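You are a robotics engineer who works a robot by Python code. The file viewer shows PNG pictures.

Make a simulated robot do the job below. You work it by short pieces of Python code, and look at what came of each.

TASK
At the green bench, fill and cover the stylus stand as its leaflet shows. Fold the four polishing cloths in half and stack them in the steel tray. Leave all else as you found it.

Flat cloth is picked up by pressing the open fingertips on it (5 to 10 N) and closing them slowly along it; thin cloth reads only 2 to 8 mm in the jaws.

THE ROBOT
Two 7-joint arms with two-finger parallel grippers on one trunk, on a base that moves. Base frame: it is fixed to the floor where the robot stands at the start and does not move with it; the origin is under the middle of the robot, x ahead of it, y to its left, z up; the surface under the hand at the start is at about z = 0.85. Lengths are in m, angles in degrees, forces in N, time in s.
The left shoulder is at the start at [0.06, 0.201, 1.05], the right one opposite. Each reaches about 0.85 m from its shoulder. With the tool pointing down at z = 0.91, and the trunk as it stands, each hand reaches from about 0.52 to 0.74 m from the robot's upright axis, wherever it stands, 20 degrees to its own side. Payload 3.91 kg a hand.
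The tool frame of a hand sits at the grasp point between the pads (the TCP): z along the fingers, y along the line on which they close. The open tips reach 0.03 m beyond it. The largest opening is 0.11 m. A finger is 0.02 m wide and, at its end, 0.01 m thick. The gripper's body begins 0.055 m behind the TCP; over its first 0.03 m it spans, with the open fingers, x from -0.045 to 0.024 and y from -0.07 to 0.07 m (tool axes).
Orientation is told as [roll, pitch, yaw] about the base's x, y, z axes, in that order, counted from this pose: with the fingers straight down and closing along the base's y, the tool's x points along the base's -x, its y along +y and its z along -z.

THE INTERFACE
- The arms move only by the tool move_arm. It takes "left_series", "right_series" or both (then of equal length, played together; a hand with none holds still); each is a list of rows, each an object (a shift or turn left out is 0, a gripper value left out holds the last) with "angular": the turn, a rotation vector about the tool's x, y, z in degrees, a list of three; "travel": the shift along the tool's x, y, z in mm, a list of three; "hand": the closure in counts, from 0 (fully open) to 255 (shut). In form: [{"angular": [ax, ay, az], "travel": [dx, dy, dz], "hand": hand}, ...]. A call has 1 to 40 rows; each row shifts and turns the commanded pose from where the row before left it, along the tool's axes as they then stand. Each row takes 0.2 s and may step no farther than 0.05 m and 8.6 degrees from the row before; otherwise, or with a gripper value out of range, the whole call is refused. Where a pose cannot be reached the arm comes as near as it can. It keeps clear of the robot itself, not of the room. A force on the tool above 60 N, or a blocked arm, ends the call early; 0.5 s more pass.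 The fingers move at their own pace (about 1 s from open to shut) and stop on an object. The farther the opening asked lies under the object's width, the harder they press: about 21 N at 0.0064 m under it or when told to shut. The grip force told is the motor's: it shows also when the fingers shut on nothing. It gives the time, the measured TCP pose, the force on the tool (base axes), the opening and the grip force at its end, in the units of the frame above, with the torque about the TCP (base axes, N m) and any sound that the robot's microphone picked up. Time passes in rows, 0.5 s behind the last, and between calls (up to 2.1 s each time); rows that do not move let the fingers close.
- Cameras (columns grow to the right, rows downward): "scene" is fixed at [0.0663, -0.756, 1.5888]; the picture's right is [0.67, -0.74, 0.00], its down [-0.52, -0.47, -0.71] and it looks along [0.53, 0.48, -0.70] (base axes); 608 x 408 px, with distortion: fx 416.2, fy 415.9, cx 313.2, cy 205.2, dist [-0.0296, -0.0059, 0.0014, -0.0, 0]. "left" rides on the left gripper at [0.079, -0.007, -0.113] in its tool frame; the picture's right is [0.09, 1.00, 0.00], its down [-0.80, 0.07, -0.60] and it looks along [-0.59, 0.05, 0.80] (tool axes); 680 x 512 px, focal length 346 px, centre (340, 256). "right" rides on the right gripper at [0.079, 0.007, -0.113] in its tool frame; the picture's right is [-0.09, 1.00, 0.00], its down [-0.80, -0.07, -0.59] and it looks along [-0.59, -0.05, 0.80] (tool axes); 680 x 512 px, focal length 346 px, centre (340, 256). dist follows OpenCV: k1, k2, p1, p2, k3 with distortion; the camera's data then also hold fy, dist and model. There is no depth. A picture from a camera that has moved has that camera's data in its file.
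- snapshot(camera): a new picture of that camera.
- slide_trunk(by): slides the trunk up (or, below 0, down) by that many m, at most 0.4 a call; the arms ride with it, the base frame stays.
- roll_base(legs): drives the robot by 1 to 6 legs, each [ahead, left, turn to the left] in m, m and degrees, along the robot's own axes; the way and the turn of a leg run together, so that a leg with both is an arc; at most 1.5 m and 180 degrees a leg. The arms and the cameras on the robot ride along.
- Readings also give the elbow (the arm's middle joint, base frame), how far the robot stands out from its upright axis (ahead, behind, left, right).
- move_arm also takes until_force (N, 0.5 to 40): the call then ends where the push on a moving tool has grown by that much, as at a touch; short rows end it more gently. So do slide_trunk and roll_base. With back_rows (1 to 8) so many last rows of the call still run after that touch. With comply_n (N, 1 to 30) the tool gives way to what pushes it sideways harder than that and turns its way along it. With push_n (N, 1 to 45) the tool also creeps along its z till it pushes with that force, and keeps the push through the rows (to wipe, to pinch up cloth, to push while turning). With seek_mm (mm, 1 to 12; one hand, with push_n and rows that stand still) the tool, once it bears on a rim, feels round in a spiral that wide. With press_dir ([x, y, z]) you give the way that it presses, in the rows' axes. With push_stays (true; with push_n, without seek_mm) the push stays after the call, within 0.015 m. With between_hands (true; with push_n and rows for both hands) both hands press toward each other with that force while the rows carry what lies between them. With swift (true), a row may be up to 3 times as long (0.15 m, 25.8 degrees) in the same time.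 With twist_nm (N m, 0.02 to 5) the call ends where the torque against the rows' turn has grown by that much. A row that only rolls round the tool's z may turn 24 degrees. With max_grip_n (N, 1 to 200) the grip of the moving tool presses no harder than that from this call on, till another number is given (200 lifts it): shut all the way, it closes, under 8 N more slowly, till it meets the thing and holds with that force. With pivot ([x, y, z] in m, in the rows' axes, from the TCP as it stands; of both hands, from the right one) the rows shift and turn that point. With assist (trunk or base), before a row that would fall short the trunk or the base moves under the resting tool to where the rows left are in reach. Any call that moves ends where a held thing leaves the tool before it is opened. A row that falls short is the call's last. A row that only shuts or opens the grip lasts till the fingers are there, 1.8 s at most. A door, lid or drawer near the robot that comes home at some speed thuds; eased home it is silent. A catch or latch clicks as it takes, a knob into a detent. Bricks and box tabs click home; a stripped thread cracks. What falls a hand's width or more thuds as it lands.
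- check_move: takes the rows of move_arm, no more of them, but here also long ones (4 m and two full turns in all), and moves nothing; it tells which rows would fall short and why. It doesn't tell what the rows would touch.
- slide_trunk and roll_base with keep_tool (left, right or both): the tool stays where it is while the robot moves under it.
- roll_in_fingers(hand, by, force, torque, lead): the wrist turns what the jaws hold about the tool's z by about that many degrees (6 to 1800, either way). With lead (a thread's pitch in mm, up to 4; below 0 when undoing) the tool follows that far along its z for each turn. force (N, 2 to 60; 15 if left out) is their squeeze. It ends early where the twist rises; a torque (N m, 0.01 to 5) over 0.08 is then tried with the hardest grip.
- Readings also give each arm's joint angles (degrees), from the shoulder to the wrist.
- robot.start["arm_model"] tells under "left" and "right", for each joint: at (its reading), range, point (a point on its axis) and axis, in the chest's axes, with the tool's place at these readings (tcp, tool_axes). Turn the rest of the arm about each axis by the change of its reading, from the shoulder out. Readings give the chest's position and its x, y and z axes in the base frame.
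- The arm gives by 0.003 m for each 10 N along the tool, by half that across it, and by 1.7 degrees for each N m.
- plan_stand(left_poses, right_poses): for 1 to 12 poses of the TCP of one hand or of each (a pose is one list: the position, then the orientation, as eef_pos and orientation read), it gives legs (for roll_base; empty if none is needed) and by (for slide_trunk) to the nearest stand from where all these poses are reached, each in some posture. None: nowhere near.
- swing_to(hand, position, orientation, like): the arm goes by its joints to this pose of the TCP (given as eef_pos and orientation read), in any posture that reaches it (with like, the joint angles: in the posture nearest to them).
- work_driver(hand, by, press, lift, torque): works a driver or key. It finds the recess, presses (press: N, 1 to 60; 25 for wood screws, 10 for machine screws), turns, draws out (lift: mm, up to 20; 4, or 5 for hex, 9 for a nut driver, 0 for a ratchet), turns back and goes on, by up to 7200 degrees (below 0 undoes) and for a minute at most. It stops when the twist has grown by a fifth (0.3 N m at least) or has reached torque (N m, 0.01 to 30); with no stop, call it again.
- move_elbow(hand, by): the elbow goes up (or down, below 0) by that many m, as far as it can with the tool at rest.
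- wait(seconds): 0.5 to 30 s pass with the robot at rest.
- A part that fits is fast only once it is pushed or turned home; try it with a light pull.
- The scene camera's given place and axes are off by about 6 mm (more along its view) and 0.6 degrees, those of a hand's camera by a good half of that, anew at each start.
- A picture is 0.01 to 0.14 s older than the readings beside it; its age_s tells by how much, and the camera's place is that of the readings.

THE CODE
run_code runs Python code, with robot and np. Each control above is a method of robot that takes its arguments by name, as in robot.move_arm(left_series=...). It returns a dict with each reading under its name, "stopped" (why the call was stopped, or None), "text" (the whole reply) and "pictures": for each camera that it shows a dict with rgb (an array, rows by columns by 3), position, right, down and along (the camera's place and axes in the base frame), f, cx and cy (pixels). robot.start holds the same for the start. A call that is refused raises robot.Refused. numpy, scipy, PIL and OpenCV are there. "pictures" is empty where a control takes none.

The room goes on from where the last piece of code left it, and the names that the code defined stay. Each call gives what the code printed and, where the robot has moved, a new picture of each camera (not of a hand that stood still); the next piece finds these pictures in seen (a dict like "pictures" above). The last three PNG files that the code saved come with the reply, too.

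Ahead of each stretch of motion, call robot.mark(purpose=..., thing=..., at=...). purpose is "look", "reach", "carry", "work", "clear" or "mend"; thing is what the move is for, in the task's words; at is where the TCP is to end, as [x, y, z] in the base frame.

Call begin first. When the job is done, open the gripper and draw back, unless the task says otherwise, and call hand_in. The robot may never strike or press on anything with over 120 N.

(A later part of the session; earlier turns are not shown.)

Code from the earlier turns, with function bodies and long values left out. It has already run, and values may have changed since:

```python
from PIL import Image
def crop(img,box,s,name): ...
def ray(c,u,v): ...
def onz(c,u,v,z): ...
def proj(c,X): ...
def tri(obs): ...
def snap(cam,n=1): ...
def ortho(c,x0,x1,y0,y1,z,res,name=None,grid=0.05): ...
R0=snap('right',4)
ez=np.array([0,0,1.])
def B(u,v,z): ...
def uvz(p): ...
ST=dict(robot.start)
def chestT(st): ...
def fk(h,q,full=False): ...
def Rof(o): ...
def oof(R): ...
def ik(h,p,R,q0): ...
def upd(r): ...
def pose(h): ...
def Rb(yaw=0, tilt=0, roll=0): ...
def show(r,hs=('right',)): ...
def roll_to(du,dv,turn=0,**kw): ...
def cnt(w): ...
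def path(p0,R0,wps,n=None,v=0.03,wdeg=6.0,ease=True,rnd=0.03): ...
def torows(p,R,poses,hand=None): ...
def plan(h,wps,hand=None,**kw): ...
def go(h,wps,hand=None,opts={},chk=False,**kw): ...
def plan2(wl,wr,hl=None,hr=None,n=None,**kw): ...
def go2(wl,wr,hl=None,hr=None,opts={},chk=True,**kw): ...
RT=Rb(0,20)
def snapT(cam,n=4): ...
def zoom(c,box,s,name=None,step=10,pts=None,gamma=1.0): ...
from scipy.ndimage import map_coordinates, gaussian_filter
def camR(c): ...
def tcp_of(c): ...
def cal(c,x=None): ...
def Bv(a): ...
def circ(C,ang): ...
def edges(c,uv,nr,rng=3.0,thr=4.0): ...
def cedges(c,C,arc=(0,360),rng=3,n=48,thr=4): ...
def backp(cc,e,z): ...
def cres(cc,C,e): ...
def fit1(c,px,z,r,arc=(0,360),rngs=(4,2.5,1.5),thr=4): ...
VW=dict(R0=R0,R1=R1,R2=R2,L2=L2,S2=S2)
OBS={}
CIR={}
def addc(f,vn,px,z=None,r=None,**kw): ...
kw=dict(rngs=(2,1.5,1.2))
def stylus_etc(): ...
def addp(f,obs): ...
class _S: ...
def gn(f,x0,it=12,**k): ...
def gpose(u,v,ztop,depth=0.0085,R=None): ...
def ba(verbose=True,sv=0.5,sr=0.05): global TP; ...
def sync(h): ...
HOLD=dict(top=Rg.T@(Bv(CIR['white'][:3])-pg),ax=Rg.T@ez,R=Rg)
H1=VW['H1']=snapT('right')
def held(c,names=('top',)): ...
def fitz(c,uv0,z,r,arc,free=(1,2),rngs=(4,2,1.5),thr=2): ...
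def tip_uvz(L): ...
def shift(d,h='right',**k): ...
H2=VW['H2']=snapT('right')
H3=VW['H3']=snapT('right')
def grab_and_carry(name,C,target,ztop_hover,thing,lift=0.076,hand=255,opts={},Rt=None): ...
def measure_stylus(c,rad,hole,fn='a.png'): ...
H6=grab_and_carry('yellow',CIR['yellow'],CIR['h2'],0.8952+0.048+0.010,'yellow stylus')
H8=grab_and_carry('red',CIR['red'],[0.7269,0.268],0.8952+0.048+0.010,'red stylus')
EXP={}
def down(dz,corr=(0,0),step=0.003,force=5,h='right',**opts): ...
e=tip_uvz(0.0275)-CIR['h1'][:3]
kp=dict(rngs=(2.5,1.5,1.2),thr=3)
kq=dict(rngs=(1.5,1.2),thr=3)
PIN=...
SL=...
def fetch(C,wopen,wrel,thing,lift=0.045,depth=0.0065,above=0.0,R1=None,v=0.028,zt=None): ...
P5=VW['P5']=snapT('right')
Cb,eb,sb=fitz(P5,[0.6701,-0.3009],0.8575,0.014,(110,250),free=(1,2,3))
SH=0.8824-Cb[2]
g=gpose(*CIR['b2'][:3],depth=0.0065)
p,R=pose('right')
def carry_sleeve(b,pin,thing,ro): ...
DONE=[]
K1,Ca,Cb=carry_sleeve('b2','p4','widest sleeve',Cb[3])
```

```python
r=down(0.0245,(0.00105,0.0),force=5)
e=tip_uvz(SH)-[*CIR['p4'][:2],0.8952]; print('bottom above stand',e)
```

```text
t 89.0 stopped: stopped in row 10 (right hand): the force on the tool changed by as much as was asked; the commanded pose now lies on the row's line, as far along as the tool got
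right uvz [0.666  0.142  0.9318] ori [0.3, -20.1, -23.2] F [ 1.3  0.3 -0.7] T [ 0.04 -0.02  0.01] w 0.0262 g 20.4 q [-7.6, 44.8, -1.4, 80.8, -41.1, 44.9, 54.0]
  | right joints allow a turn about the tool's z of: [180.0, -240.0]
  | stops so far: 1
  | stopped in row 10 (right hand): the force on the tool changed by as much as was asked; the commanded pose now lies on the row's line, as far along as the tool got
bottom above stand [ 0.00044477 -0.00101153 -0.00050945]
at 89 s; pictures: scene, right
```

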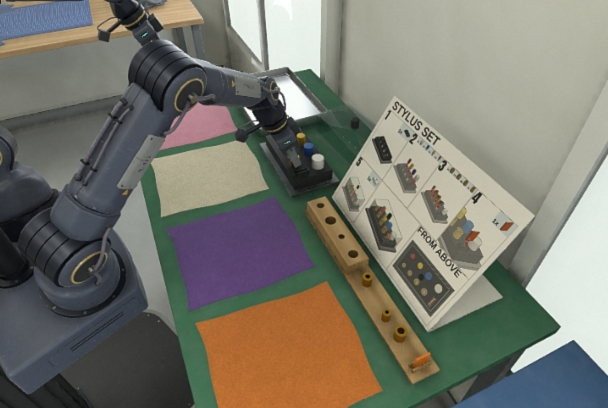

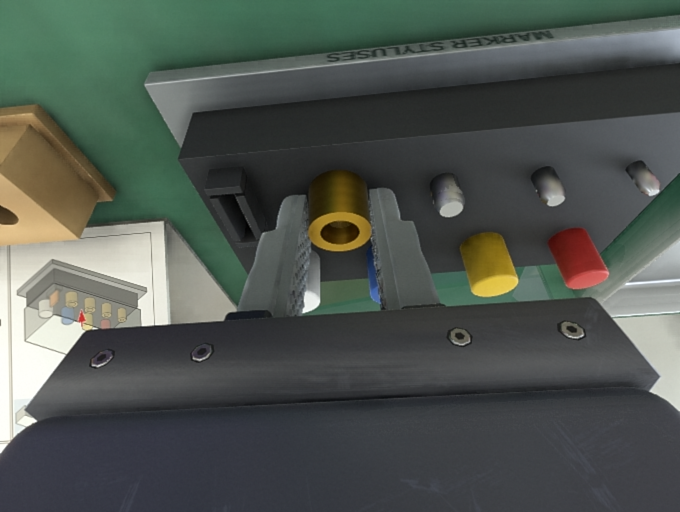

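```python
DONE=['p4']; K1b=VW['K1b']=snapT('right'); VW['K1']=K1
CIR['b4'][:2]=[0.6670,-0.3858]
g=fetch(CIR['b4'],0.036,0.034,'second widest sleeve')
p,R=pose('right'); assert np.linalg.norm((p-g)[:2])<0.003 and abs((p-g)[2])<0.003
P6=VW['P6']=snapT('right')
K2,Ca,Cb=carry_sleeve('b4','p3','second widest sleeve',0.01194)
zoom(P6,(100,100,300,300),5,'b.png')
```

```text
t 97.0 stopped: None
right uvz [ 0.6607 -0.3858  0.8965] ori [0.0, -19.7, -23.1] F [0.  0.2 0. ] T [-0.03  0.01  0.  ] w 0.0342 g 0.1 q [61.0, 35.2, 9.2, 71.1, -8.1, 41.1, -30.8]
  | right joints allow a turn about the tool's z of: [240.0, -160.0]
  | stops so far: 1
err mm [0.52 0.13 0.67] [  0.03 -19.71 -23.05]
t 97.7 stopped: None
right uvz [ 0.6609 -0.3858  0.8963] ori [0.0, -19.7, -23.1] F [ 0.4 -0.  -0.2] T [-0.    0.03  0.  ] w 0.0231 g 21.0 q [60.9, 35.3, 9.1, 71.0, -8.1, 41.2, -30.7]
  | right joints allow a turn about the tool's z of: [240.0, -160.0]
  | stops so far: 1
side offset in jaws mm -0.22
Traceback (most recent call last):
  File "code30", line 7, in <module>
    K2,Ca,Cb=carry_sleeve('b4','p3','second widest sleeve',0.01194)
             ~~~~~~~~~~~~^^^^^^^^^^^^^^^^^^^^^^^^^^^^^^^^^^^^^^^^^^
  File "code28", line 8, in carry_sleeve
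    c=grab_and_carry(b,CIR[b],CIR[pin],0.9112+SH+0.008,thing,lift=0.072,opts=dict(max_grip_n=200))
  File "code21", line 14, in grab_and_carry
    r=go('right',[(a,Rg),(b,Rt),(tgt,Rt)],v=0.022,rnd=0.022); sync('right'); return snapT('right')
  File "code6", line 41, in go
    r=upd(robot.move_arm(**{h+'_series':rows},**opts)); show(r,(h,)); return r
          ~~~~~~~~~~~~~~^^^^^^^^^^^^^^^^^^^^^^^^^^^^^
Refused: the rows must be a list of 1 to 40 entries
at 98 s; pictures: scene, right
```

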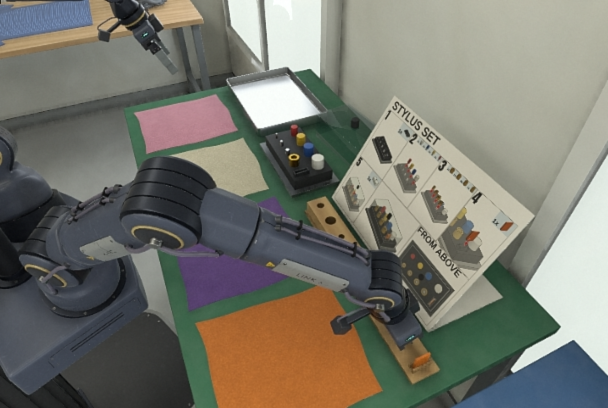

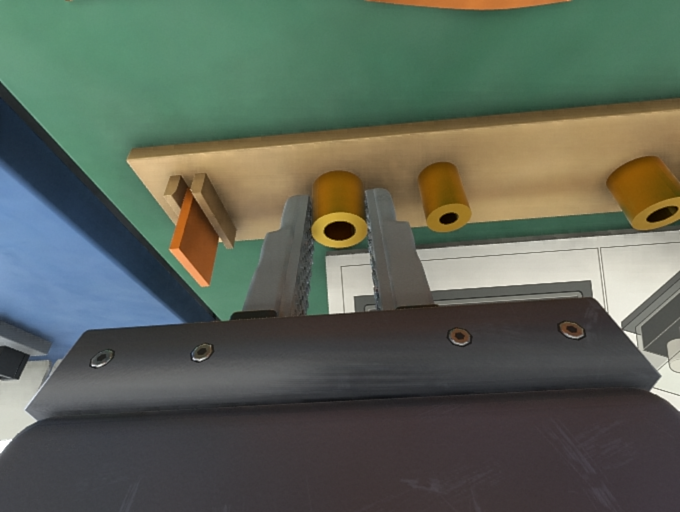

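```python
def grab_and_carry(name,C,target,ztop_hover,thing,lift=0.076,hand=255,opts={},Rt=None,v=0.028):
    if ST['right_grasp_force']<5:
        r=upd(robot.move_arm(right_series=[dict(hand=hand)],**opts)); show(r)
    pg,Rg=sync('right'); G=snapT('right')
    top=Rg.T@(Bv(C[:3])-pg); ax=Rg.T@ez
    print('side offset in jaws mm',round(top[1]*1000,2)); top[1]*=0.2
    HOLD.update(top=top,ax=ax,R=Rg,G=G)
    if ST['right_grip_width']<0.002: raise Exception('empty')
    Rt=Rg if Rt is None else Rt
    tgt=Bv([target[0],target[1],ztop_hover])-Rt@top
    robot.mark(purpose='carry',thing=thing,at=list(tgt-0.025*ez))
    b=tgt.copy(); b[2]=max(pg[2]+lift+0.005,tgt[2]+0.015); a=pg.copy(); a[2]=b[2]
    r=go('right',[(a,Rg),(b,Rt),(tgt,Rt)],v=v,rnd=0.022); sync('right'); return snapT('right')
K2,Ca,Cb=carry_sleeve('b4','p3','second widest sleeve',0.01194)
zoom(P6,(100,130,280,310),6,'b.png')
```

```text
side offset in jaws mm -0.22
t 105.3 stopped: None
right uvz [0.6639 0.1906 0.956 ] ori [-0.1, -19.7, -23.1] F [ 0.1  0.3 -0.8] T [-0.04  0.01 -0.02] w 0.0231 g 21.1 q [-11.6, 48.0, 1.0, 73.1, -40.5, 52.5, 55.5]
  | right joints allow a turn about the tool's z of: [170.0, -240.0]
  | stops so far: 1
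top by grasp [670.03 190.61 942.23]
bore [669.86 190.66 942.23   6.6 ] 0.12
bottom [669.67 190.62 918.22  11.94] 0.17
pin map [672.9  190.8  911.2    4.85]
  seen-map p2 [-0.2  -0.2   0.    0.02]
at 105 s; pictures: scene, right, a.png, b.png
```

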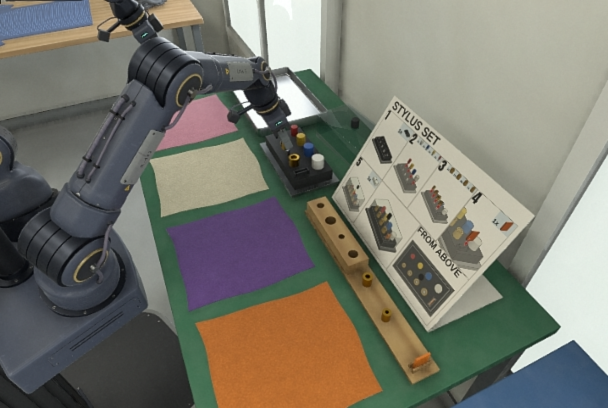

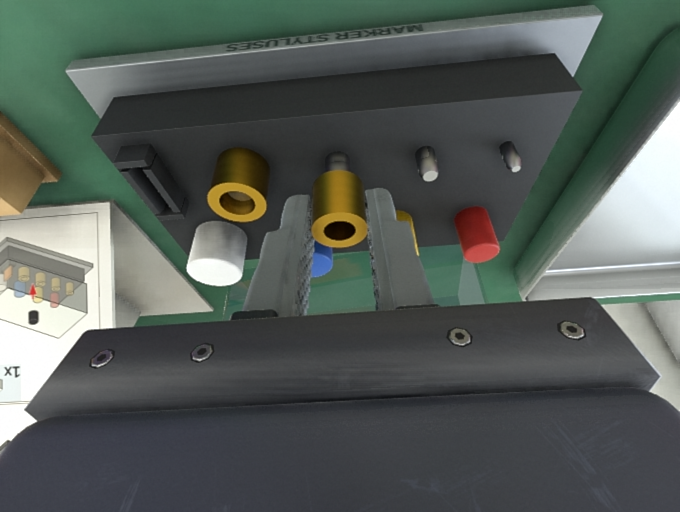

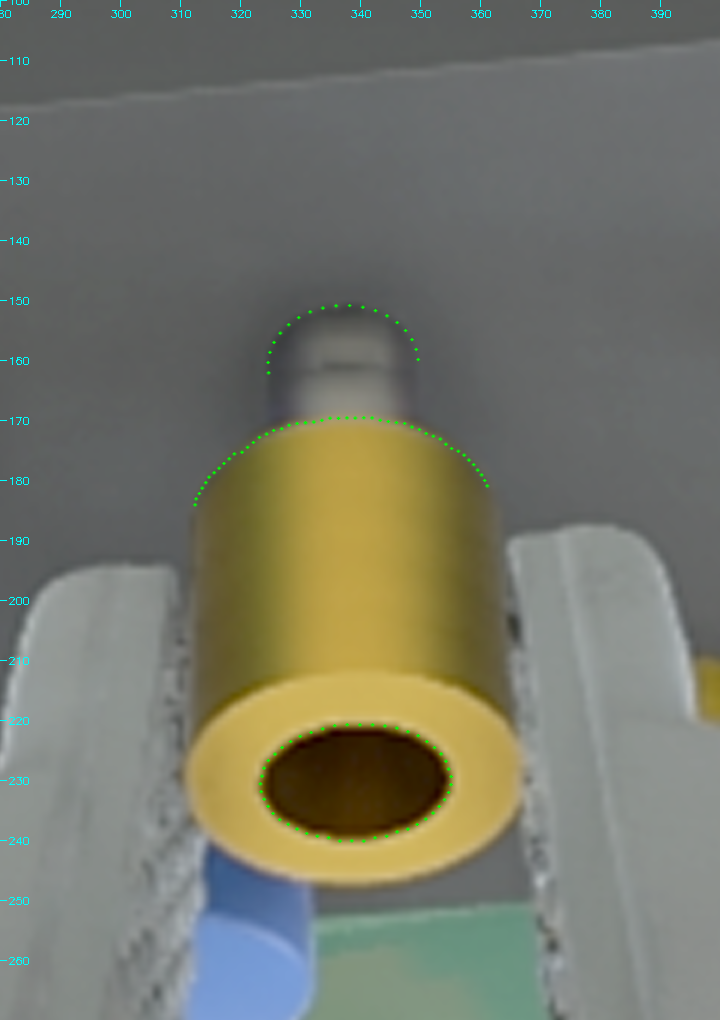

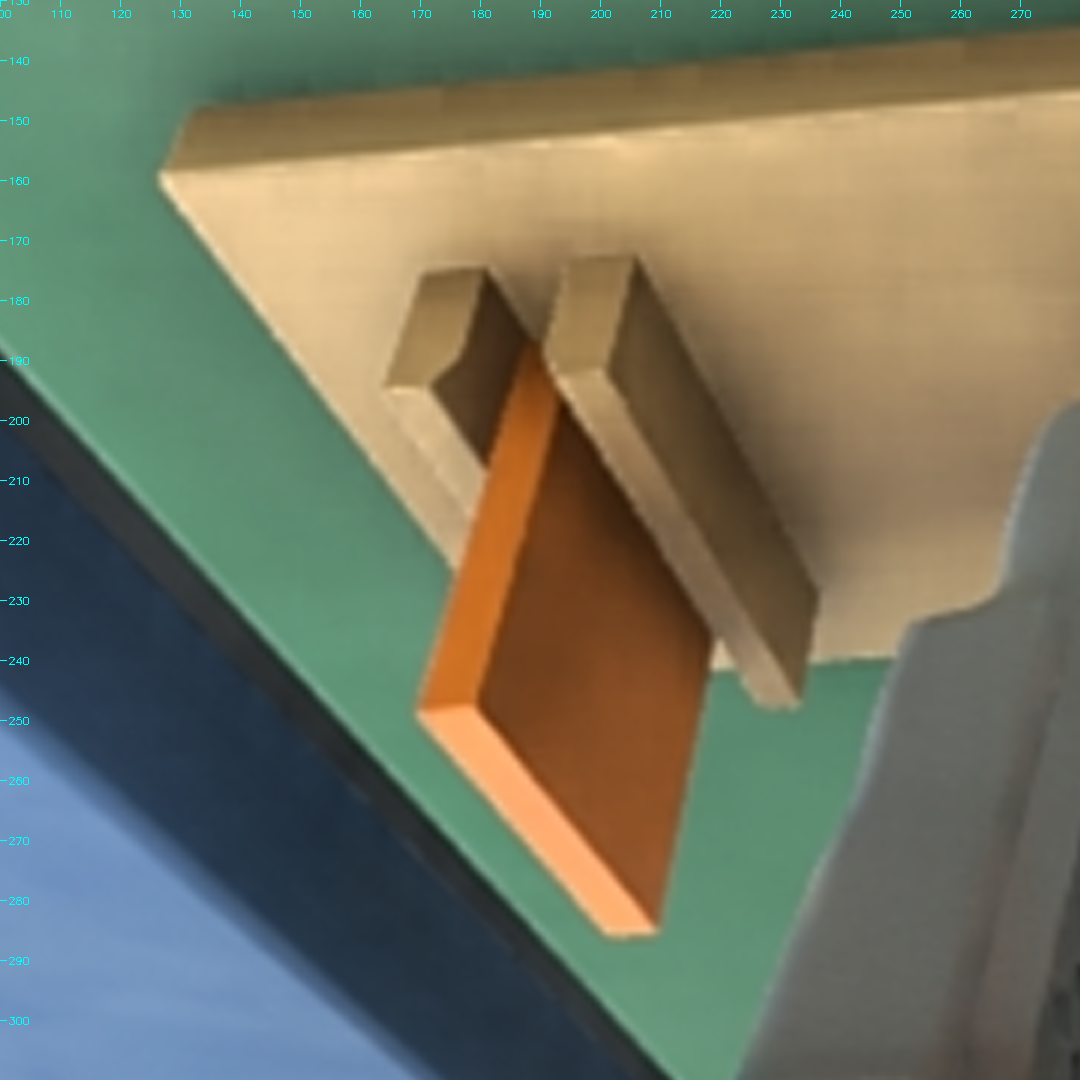

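```python
VW['K2']=K2
r=down(0.0255,(0.0028,0.0),force=5)
e=tip_uvz(SH)-[*CIR['p3'][:2],0.8952]; print('bottom above stand',e); assert e[2]<0.0005
DONE=['p4','p3']
CIR['b1'][:2]=[0.6727,-0.2513]
g=fetch(CIR['b1'],0.034,0.031,'third sleeve')
p,R=pose('right'); assert np.linalg.norm((p-g)[:2])<0.004 and abs((p-g)[2])<0.003
K3,Ca,Cb=carry_sleeve('b1','p2','third sleeve',0.01044)
```

```text
t 108.1 stopped: stopped in row 10 (right hand): the force on the tool changed by as much as was asked; the commanded pose now lies on the row's line, as far along as the tool got
right uvz [0.6668 0.1907 0.9323] ori [-0.1, -19.8, -23.1] F [ 2.1 -0.6  0.1] T [ 0.02 -0.01  0.  ] w 0.0231 g 21.0 q [-11.2, 50.2, 0.0, 73.6, -41.2, 49.6, 56.5]
  | right joints allow a turn about the tool's z of: [170.0, -240.0]
  | stops so far: 1
  | stopped in row 10 (right hand): the force on the tool changed by as much as was asked; the commanded pose now lies on the row's line, as far along as the tool got
bottom above stand [ 0.00034683 -0.00024283 -0.00057627]
t 115.2 stopped: None
right uvz [ 0.6674 -0.251   0.8953] ori [0.0, -19.7, -22.5] F [ 0.2 -0.4 -0.1] T [0.05 0.02 0.02] w 0.0342 g 0.0 q [44.9, 30.5, 5.5, 87.0, -19.9, 31.8, -7.6]
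  | right joints allow a turn about the tool's z of: [230.0, -190.0]
  | stops so far: 1
err mm [ 1.7   0.52 -0.69] [  0.03 -19.68 -22.5 ]
t 116.2 stopped: None
right uvz [ 0.6672 -0.251   0.8955] ori [-0.2, -20.1, -22.4] F [-0.1  0.1  0.3] T [0.02 0.01 0.  ] w 0.0202 g 21.2 q [44.8, 30.3, 5.4, 87.4, -20.1, 31.2, -7.4]
  | right joints allow a turn about the tool's z of: [230.0, -190.0]
  | stops so far: 1
side offset in jaws mm -0.41
t 122.7 stopped: None
right uvz [0.6696 0.2352 0.9588] ori [0.1, -20.3, -22.6] F [ 0.3 -0.2 -0.4] T [0.01 0.05 0.01] w 0.0202 g 20.8 q [-14.4, 53.6, 2.1, 64.6, -40.5, 56.3, 56.2]
  | right joints allow a turn about the tool's z of: [160.0, -240.0]
  | stops so far: 1
top by grasp [674.91 235.45 945.66]
bore [675.24 235.53 945.66   5.2 ] 0.1
bottom [675.1  235.52 921.64  10.44] 0.16
pin map [673.1 234.8 911.2   3.4]
  seen-map p1 [-0.37 -0.04  0.   -0.04]
at 123 s; pictures: scene, right, a.png
```

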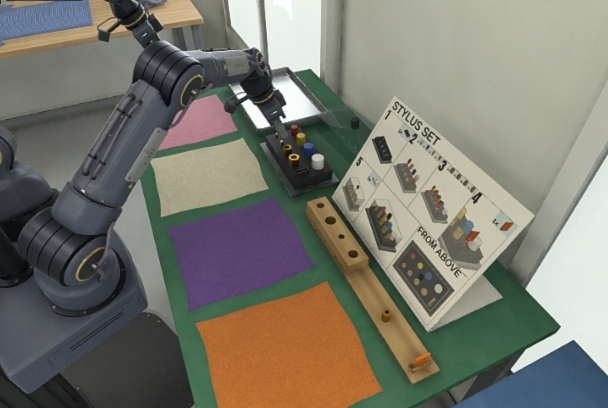

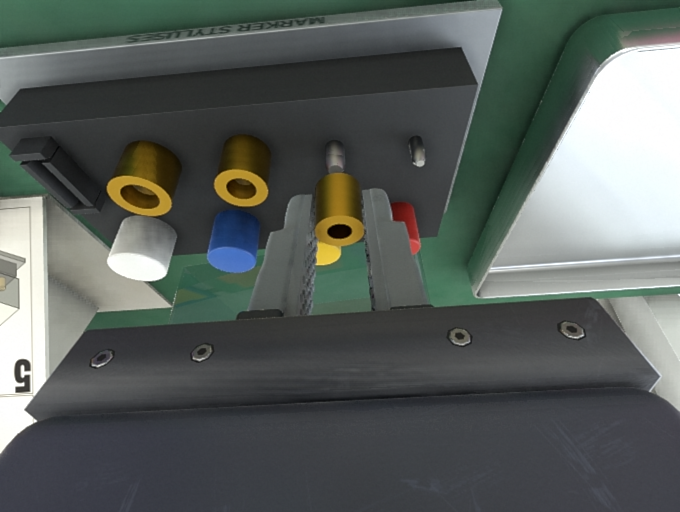

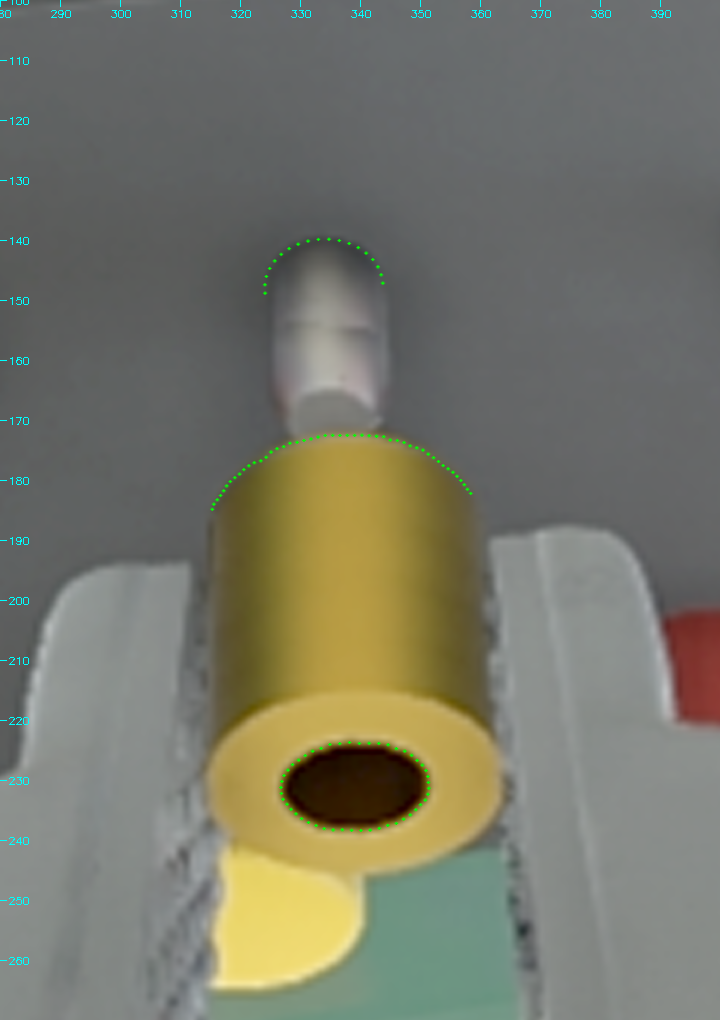

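```python
VW['K3']=K3
r=down(0.029,(-0.0024,-0.0007),force=5)
e=tip_uvz(SH)-[*CIR['p2'][:2],0.8952]; print('bottom above stand',e); assert e[2]<0.0005
DONE=['p4','p3','p2']
CIR['b3'][:2]=[0.6643,-0.3405]
g=fetch(CIR['b3'],0.032,0.028,'thinnest sleeve')
p,R=pose('right'); assert np.linalg.norm((p-g)[:2])<0.004 and abs((p-g)[2])<0.003
P7=VW['P7']=snapT('right')
K4,Ca,Cb=carry_sleeve('b3','p1','thinnest sleeve',0.00894)
```

```text
t 125.1 stopped: None
right uvz [0.6673 0.2346 0.9316] ori [0.0, -20.4, -22.6] F [ 1.  -0.4  3. ] T [-0.02  0.    0.  ] w 0.0202 g 21.1 q [-14.2, 55.2, 0.9, 66.8, -41.4, 52.5, 58.1]
  | right joints allow a turn about the tool's z of: [160.0, -240.0]
  | stops so far: 1
bottom above stand [ 8.87578314e-05 -1.92489119e-04 -6.83670225e-04]
t 133.4 stopped: None
right uvz [ 0.6561 -0.3402  0.896 ] ori [-0.1, -19.6, -23.0] F [ 0.  -0.3 -0.1] T [ 0.04 -0.01  0.01] w 0.0321 g 0.1 q [56.8, 32.0, 8.4, 79.3, -11.5, 36.4, -24.0]
  | right joints allow a turn about the tool's z of: [240.0, -180.0]
  | stops so far: 1
err mm [-1.35  0.6   0.14] [-1.000e-02 -1.959e+01 -2.298e+01]
t 134.2 stopped: None
right uvz [ 0.6564 -0.3401  0.8958] ori [0.0, -19.6, -23.0] F [-0.1 -0.1  0.2] T [ 0.05 -0.01  0.02] w 0.017 g 20.9 q [56.7, 32.1, 8.4, 79.2, -11.5, 36.5, -23.9]
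  | right joints allow a turn about the tool's z of: [240.0, -180.0]
  | stops so far: 1
side offset in jaws mm -0.67
t 141.9 stopped: None
right uvz [0.6663 0.274  0.957 ] ori [-0.2, -19.6, -23.0] F [-0.1 -0.4 -0.1] T [0.04 0.01 0.01] w 0.017 g 20.9 q [-16.6, 59.0, 4.2, 56.6, -41.1, 61.2, 57.6]
  | right joints allow a turn about the tool's z of: [150.0, -240.0]
  | stops so far: 1
top by grasp [674.36 274.04 943.51]
bore [674.14 274.19 943.51   3.6 ] 0.12
bottom [674.01 274.04 919.5    8.94] 0.22
pin map [673.3 274.8 911.2   1.9]
at 142 s; pictures: scene, right, a.png
```

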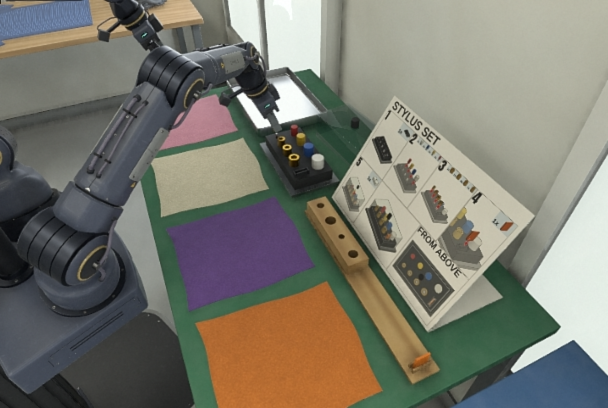

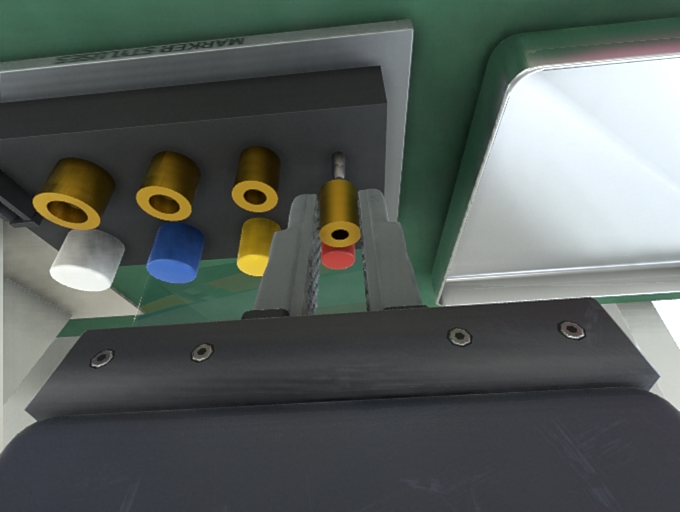

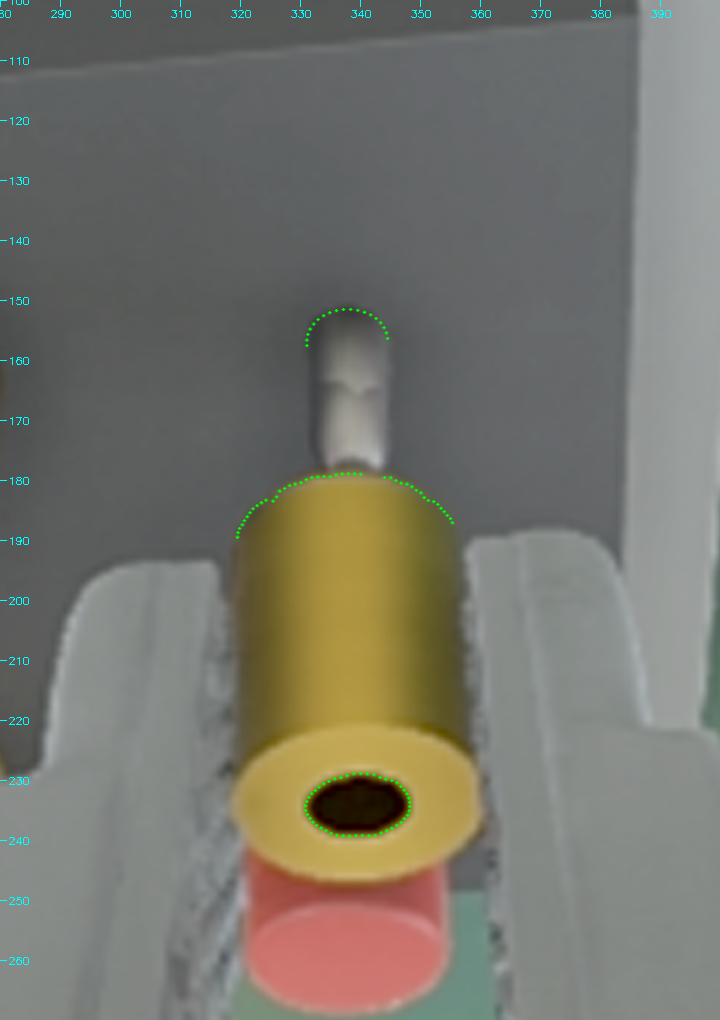

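```python
VW['K4']=K4
r=down(0.0268,(-0.0012,0.0008),force=5)
e=tip_uvz(SH)-[*CIR['p1'][:2],0.8952]; print('bottom above stand',e)
a=np.hstack([zoom(R0,(85,175,135,235),10),zoom(P5,(0,150,100,270),5),zoom(P7,(40,160,140,300),4.2858)[:600]])
Image.fromarray(a).save('a.png')
a=np.hstack([zoom(K1,(205,125,285,225),8,gamma=0.55),zoom(H2,(240,0,330,120),6.667,gamma=0.55)[:800]])
Image.fromarray(a).save('b.png')
```

```text
t 144.2 stopped: None
right uvz [0.6656 0.2743 0.9319] ori [-0.1, -19.7, -23.0] F [ 0.1 -0.1  1.1] T [ 0.01 -0.06  0.01] w 0.017 g 20.2 q [-16.2, 60.6, 3.3, 58.1, -41.6, 58.0, 59.0]
  | right joints allow a turn about the tool's z of: [150.0, -240.0]
  | stops so far: 1
bottom above stand [ 0.00078793 -0.00071632 -0.00051503]
at 144 s; pictures: scene, right, a.png, b.png
```

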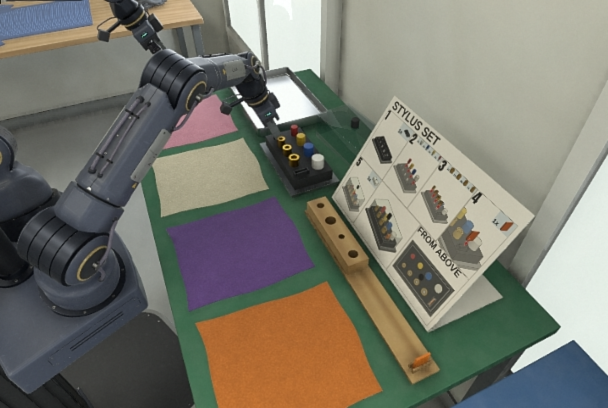

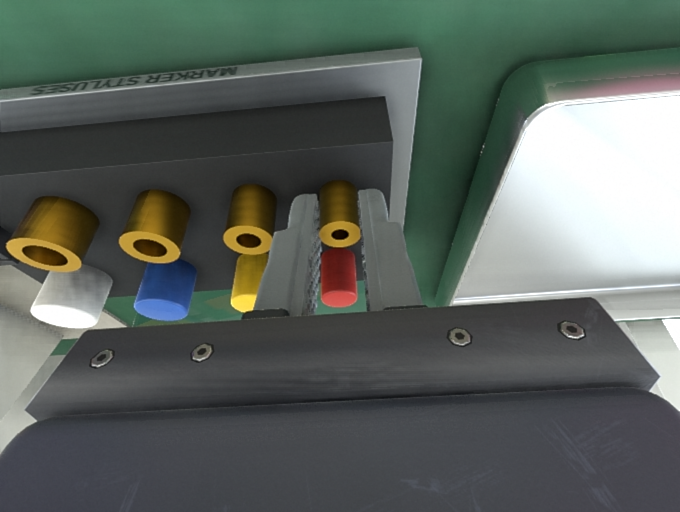

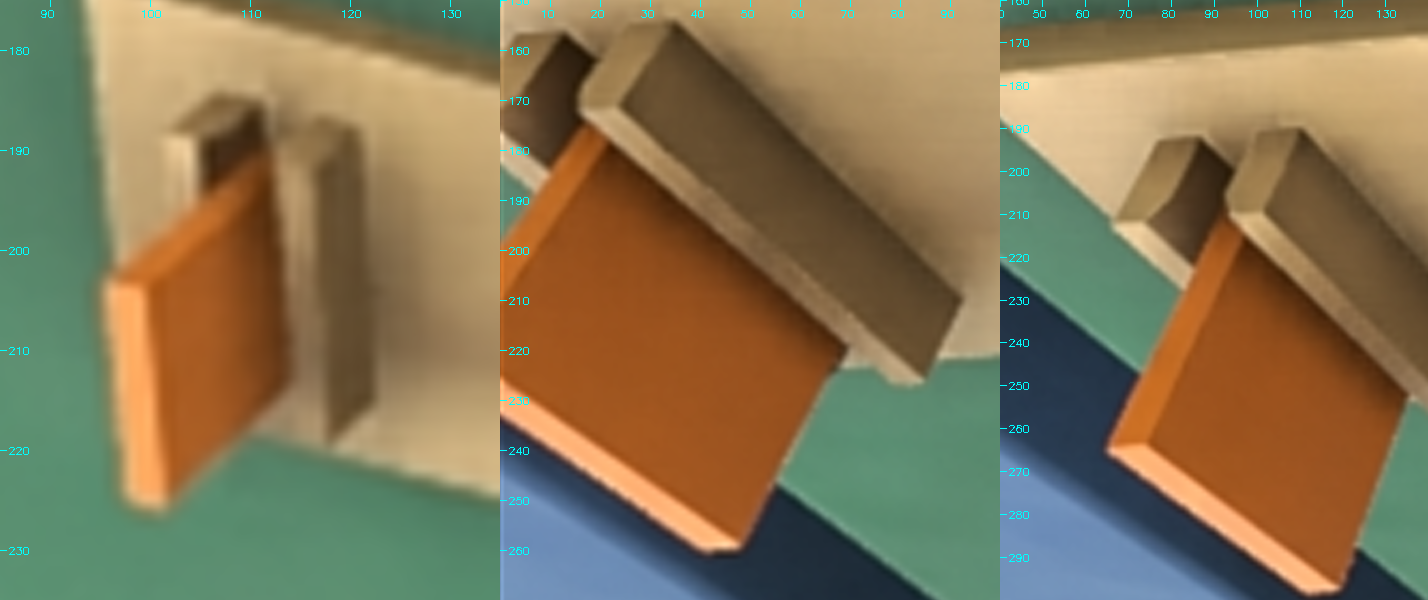

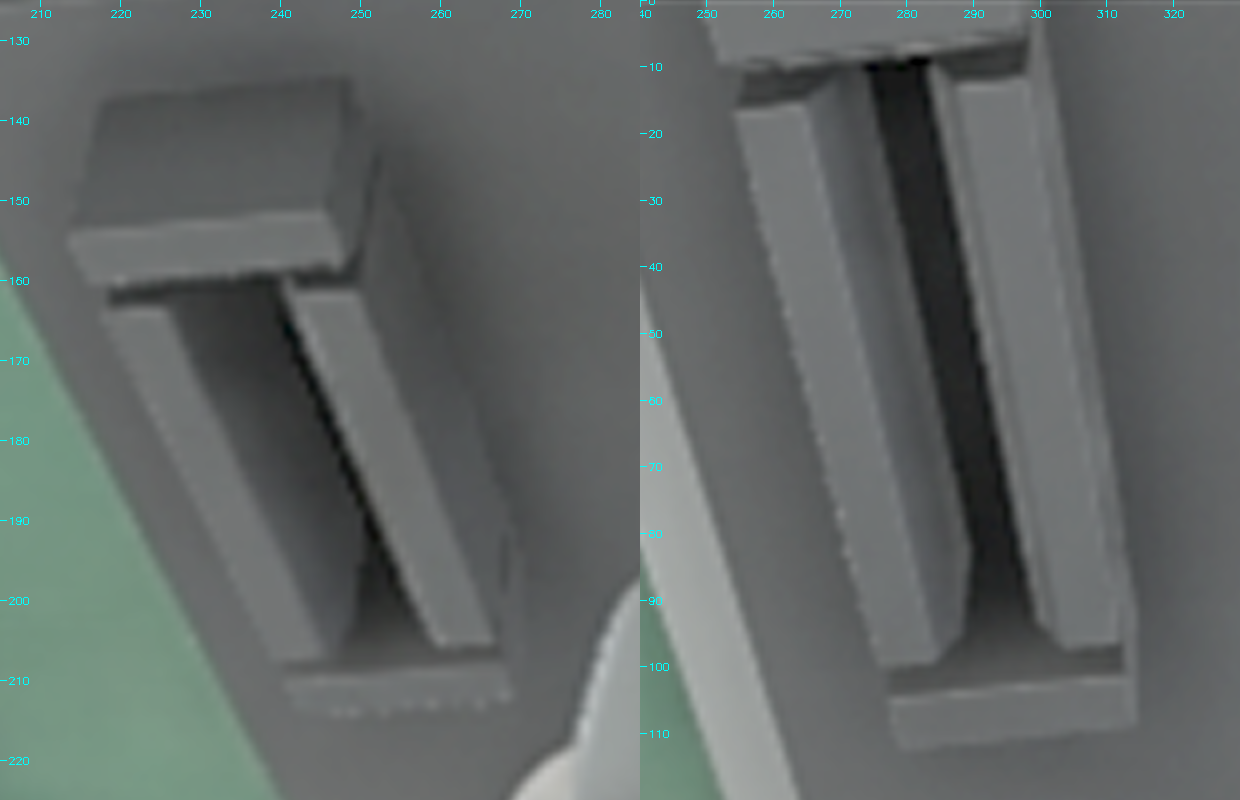

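```python
def tr(obs,name=''):
    X,e=tri([(cal(VW[v]),*px) for v,px in obs.items()]); print(name,(uvz(X)*1000).round(2),np.abs(e).max()); return uvz(X)
pa=tr(dict(P6=(169.5,248.5),P7=(64.8,265),R0=(95.3,202.7)),'near -v')
pb=tr(dict(P6=(179.3,247.3),P7=(74.5,263.7),R0=(99.6,203.5)),'near +v')
pc_=tr(dict(P6=(201,286),P7=(112,298.7),P5=(41,260.5),R0=(97.6,225.3)),'far -v')
pd=tr(dict(P6=(209.7,285.3),P7=(119.5,297.7),P5=(48.4,259.6),R0=(101.8,226.2)),'far +v')
tr(dict(P6=(201,191.8),P7=(101,209),P5=(24,170.7)),'rack rail top near')
print('plate bottom near',backp(cal(P6),[(187.5,186.5)],0.8584))
tr(dict(H3=(255.5,54.7),H2=(264.6,15),K1=(226,163.3)),'rail- inner near')
tr(dict(H3=(282.3,51.7),H2=(287.3,12.3),K1=(242,161.5)),'rail+ inner near')
tr(dict(H3=(280,141.5),H2=(284.3,99.3),K1=(245.7,207.3)),'rail- inner far')
tr(dict(H3=(301,139.5),H2=(303.3,97.3),K1=(260,206)),'rail+ inner far')
tr(dict(H3=(243.3,55.5),H2=(254.3,16),K1=(217.7,163.7)),'rail- outer near')
tr(dict(H3=(294.3,50.3),H2=(298,11.3),K1=(249.8,161)),'rail+ outer near')
tr(dict(H3=(241.5,49.5),H2=(251.7,10),K1=(217.3,160.7)),'near block inner -')
tr(dict(H3=(294.3,43.3),H2=(298,5.3),K1=(248.6,158)),'near block inner +')
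tr(dict(H3=(271.3,146.5),H2=(277.2,104.3),K1=(239.8,209.7)),'far block inner -')
tr(dict(H3=(311.3,143),H2=(312.3,101.3),K1=(266.7,207.7)),'far block inner +')
```

```text
near -v [ 655.04 -451.4   893.96] 0.5
near +v [ 654.66 -447.08  893.98] 0.4
far -v [ 685.88 -451.92  893.79] 0.5
far +v [ 685.32 -447.46  894.02] 0.5
rack rail top near [ 649.95 -441.29  869.65] 0.5
plate bottom near [[ 0.65679978 -0.45258411  0.8584    ]]
rail- inner near [657.9   93.15 906.56] 0.3
rail+ inner near [657.91 100.7  906.45] 0.3
rail- inner far [687.61  93.   906.94] 0.2
rail+ inner far [687.64 100.61 906.9 ] 0.1
rail- outer near [657.7   89.62 906.66] 0.3
rail+ outer near [657.94 104.22 906.52] 0.1
near block inner - [656.36  89.46 906.  ] 0.8
near block inner + [655.98 104.52 906.89] 0.4
far block inner - [689.53  89.39 906.66] 0.5
far block inner + [689.71 103.83 906.73] 0.4
at 144 s; pictures: none, as the robot has not moved
```

```python
PL=np.array([0.6703,-0.4495,0.894]); SLOT=np.array([0.6728,0.0969,0.9068])
RP=Rb(-0.3,20)
g=fetch(PL,0.024,0.026,'orange plate',depth=0.0075,R1=RP,v=0.031)
P8=VW['P8']=snapT('right')
cs=np.array([[PL[0]+a,PL[1]+b,PL[2]] for a in(-0.015,0.015) for b in(-0.002,0.002)])
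zoom(P8,(280,120,400,280),6,'a.png',pts=proj(cal(P8),Bv(cs)))
```

```text
t 153.2 stopped: None
right uvz [ 0.6622 -0.4514  0.9072] ori [-0.2, -20.0, -23.4] F [ 0.  -0.3  0. ] T [ 0.04 -0.    0.01] w 0.0231 g 0.0 q [67.8, 40.2, 13.6, 57.6, -8.0, 49.5, -36.5]
  | right joints allow a turn about the tool's z of: [230.0, -150.0]
  | stops so far: 1
err mm [-1.12 -1.86  0.88] [ -0.1  -20.01 -23.39]
at 153 s; pictures: scene, right, a.png
```

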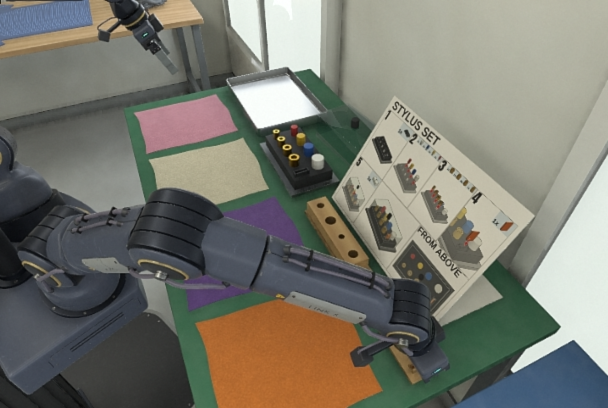

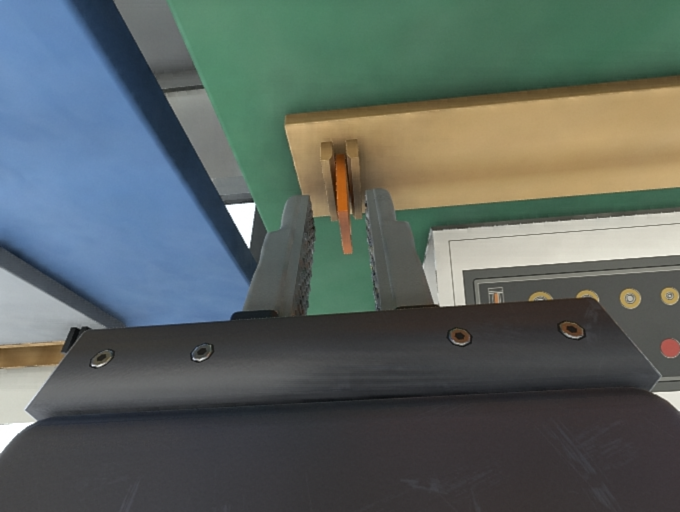

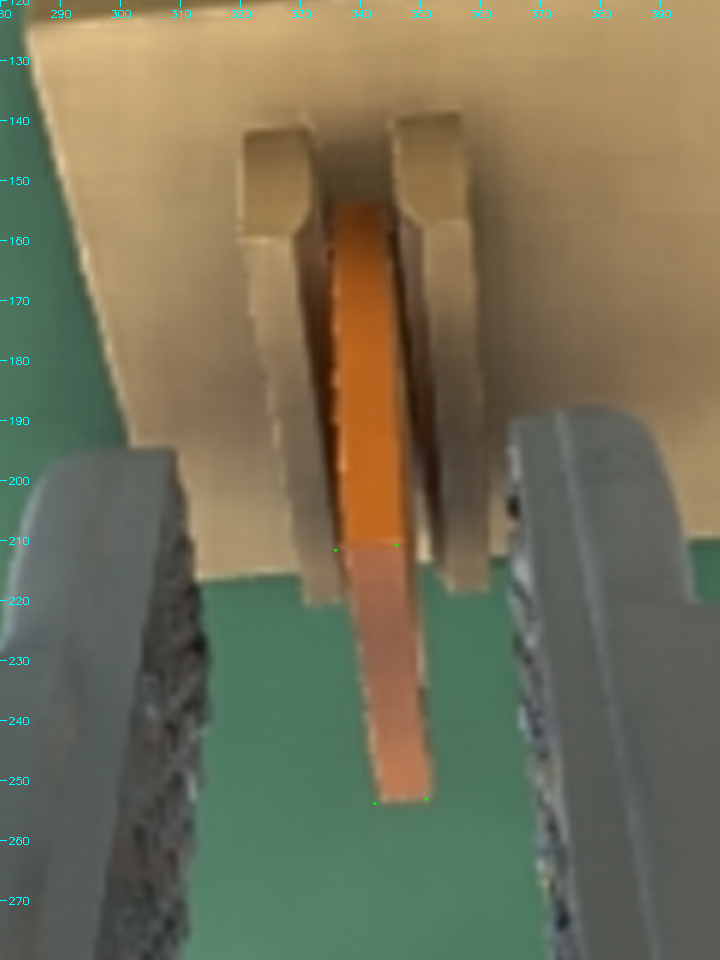

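```python
PL=np.array([0.6702,-0.4491,0.894])
p,R=pose('right'); rows=torows(p,R,[(p+B(0.001,0.0022,-0.0005),R)])+[dict(hand=255)]
r=upd(robot.move_arm(right_series=rows)); show(r)
K5=grab_and_carry('plate',PL,SLOT,0.9068+0.036+0.008,'orange plate',lift=0.068,v=0.026)
t=held(K5); print('top by grasp',(t*1000).round(2))
cs=np.array([[t[0]+a,t[1]+b,t[2]-c] for a in(-0.015,0.015) for b in(-0.002,0.002) for c in (0,0.036)])
sl=np.array([[u_,v_,0.9068] for u_ in(0.6579,0.6876) for v_ in(0.0931,0.10065)])
zoom(K5,(290,110,390,270),7,'a.png',pts=proj(cal(K5),Bv(np.vstack([cs,sl]))),gamma=0.6)
```

```text
t 154.1 stopped: None
right uvz [ 0.6633 -0.4487  0.9067] ori [0.3, -20.2, -23.6] F [ 0.2 -0.1  0.1] T [-0.02  0.   -0.01] w 0.0029 g 20.6 q [67.8, 40.2, 13.8, 57.8, -7.8, 49.5, -36.4]
  | right joints allow a turn about the tool's z of: [230.0, -150.0]
  | stops so far: 1
side offset in jaws mm -0.54
t 161.6 stopped: None
right uvz [0.6653 0.0975 0.9612] ori [0.3, -20.2, -23.6] F [-0.1 -0.  -0.7] T [-0.01 -0.04  0.  ] w 0.0029 g 21.0 q [-1.2, 38.0, 3.7, 84.6, -43.3, 47.1, 51.4]
  | right joints allow a turn about the tool's z of: [190.0, -230.0]
  | stops so far: 1
top by grasp [672.23  97.58 948.41]
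at 162 s; pictures: scene, right, a.png
```

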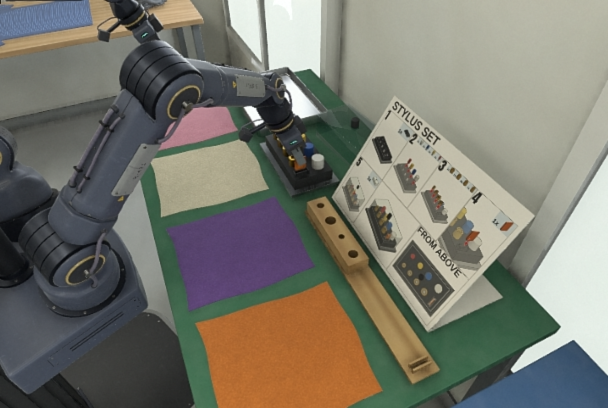

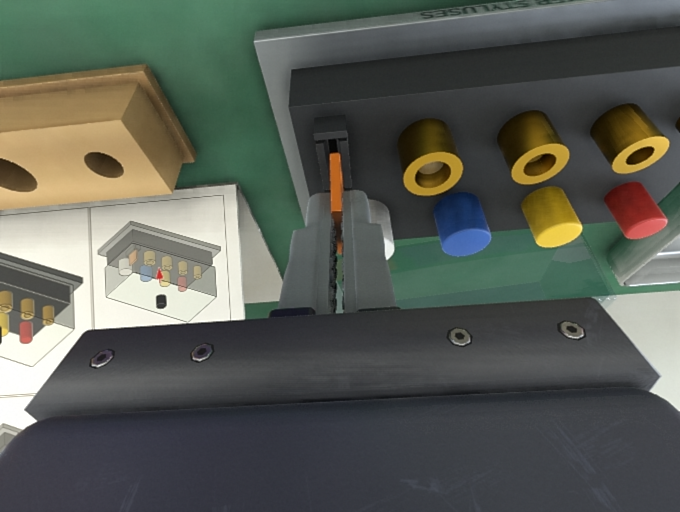

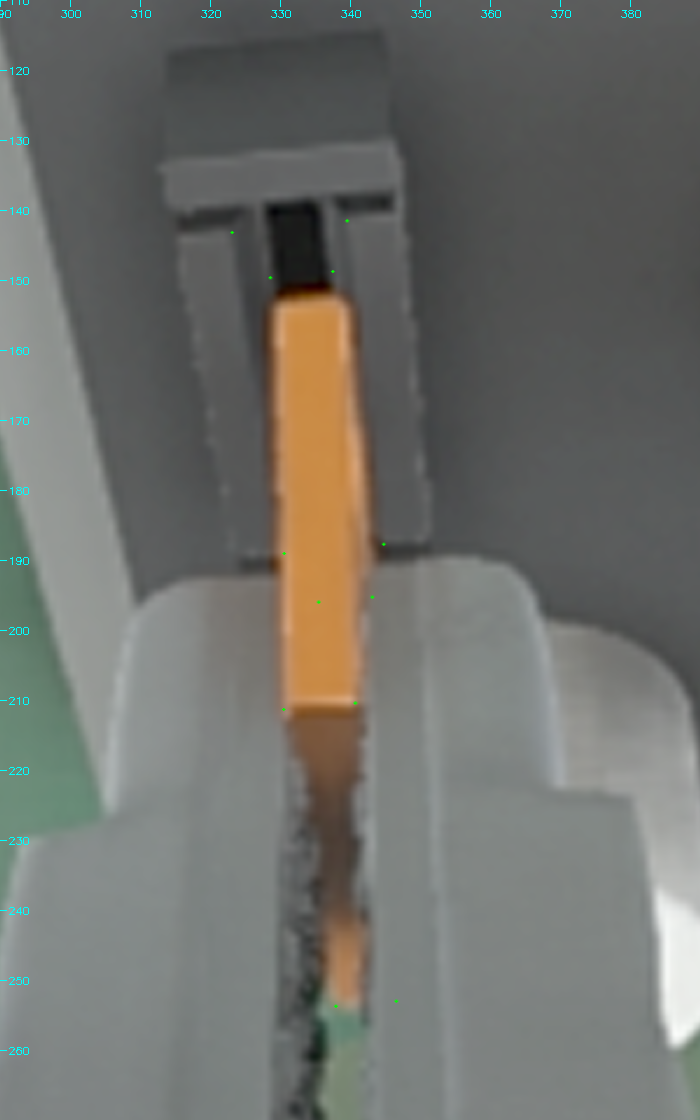

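```python
VW['K5']=K5
r=down(0.0205,(0.0004,-0.0012),force=7,step=0.0025)
e=tip_uvz(0.0356)-[*SLOT[:2],0.8952]; print('bottom above stand',e)
K6=snapT('right'); zoom(K6,(290,110,390,270),7,'a.png',gamma=0.6)
```

```text
t 163.9 stopped: None
right uvz [0.6661 0.0964 0.9427] ori [0.3, -20.4, -23.6] F [ 1.5 -0.1  4.7] T [-0.02  0.    0.  ] w 0.0029 g 20.9 q [-1.0, 39.6, 2.6, 85.6, -44.4, 44.3, 52.6]
  | right joints allow a turn about the tool's z of: [190.0, -240.0]
  | stops so far: 1
bottom above stand [ 0.00069948 -0.00063945 -0.00064256]
at 164 s; pictures: scene, right, a.png
```

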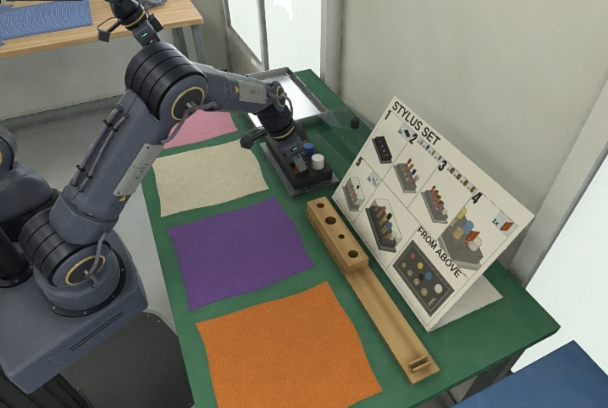

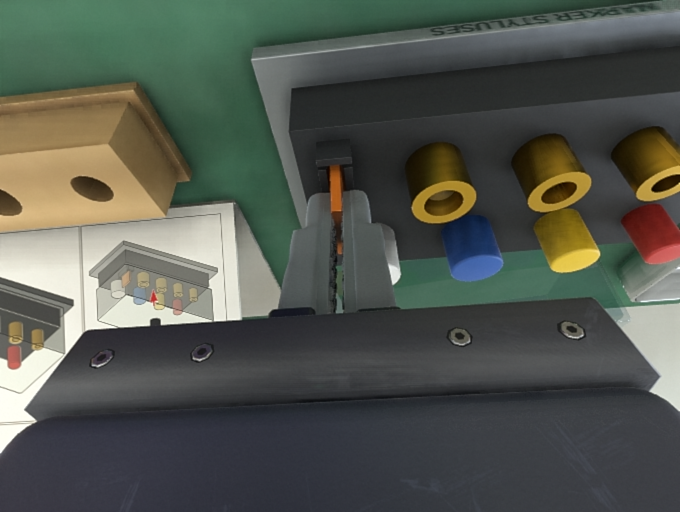

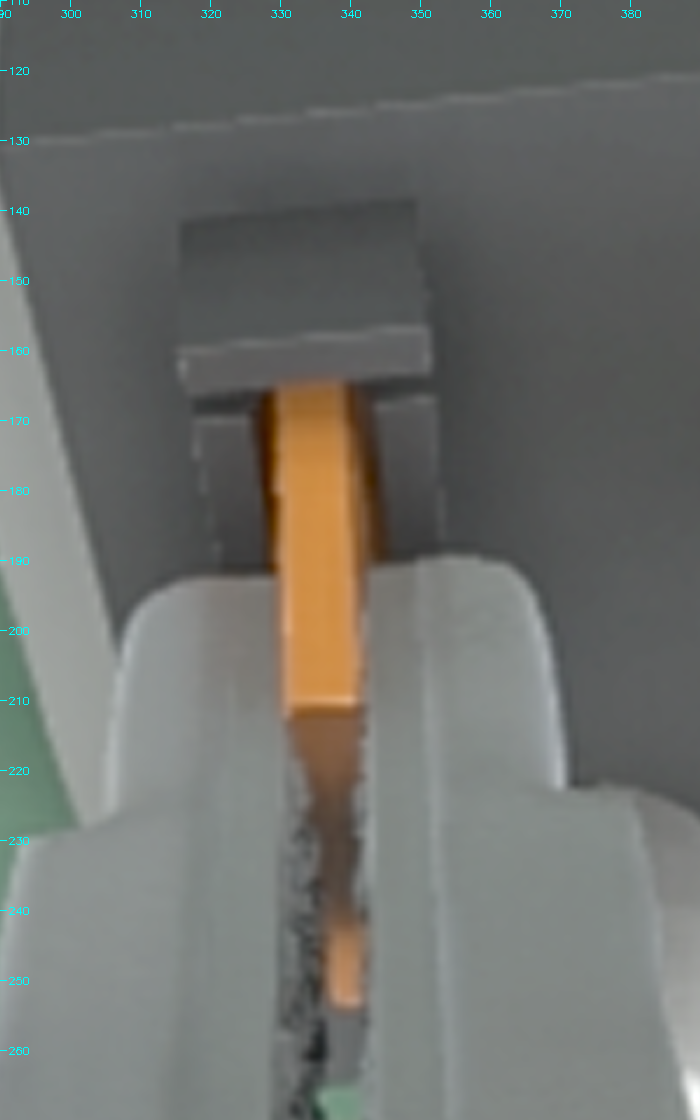

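```python
def enh(c,box,s,name=None,pts=None,step=20,k=2.5):
    d=dict(c); a=c['rgb'].astype(float); m=np.stack([gaussian_filter(a[...,i],12) for i in range(3)],-1)
    d['rgb']=np.clip(128+(a-m)*k+(m-128)*0.4,0,255).astype(np.uint8); return zoom(d,box,s,name,step=step,pts=pts)
enh(H6,(140,170,490,330),4.2,'a.png'); enh(H1,(260,130,680,330),3.6,'b.png')
S3=snapT('scene',10); VW['S3']=S3
enh(S3,(300,85,400,175),12,'c.png',step=10,k=4)
```

```text
at 164 s; pictures: a.png, b.png, c.png
```

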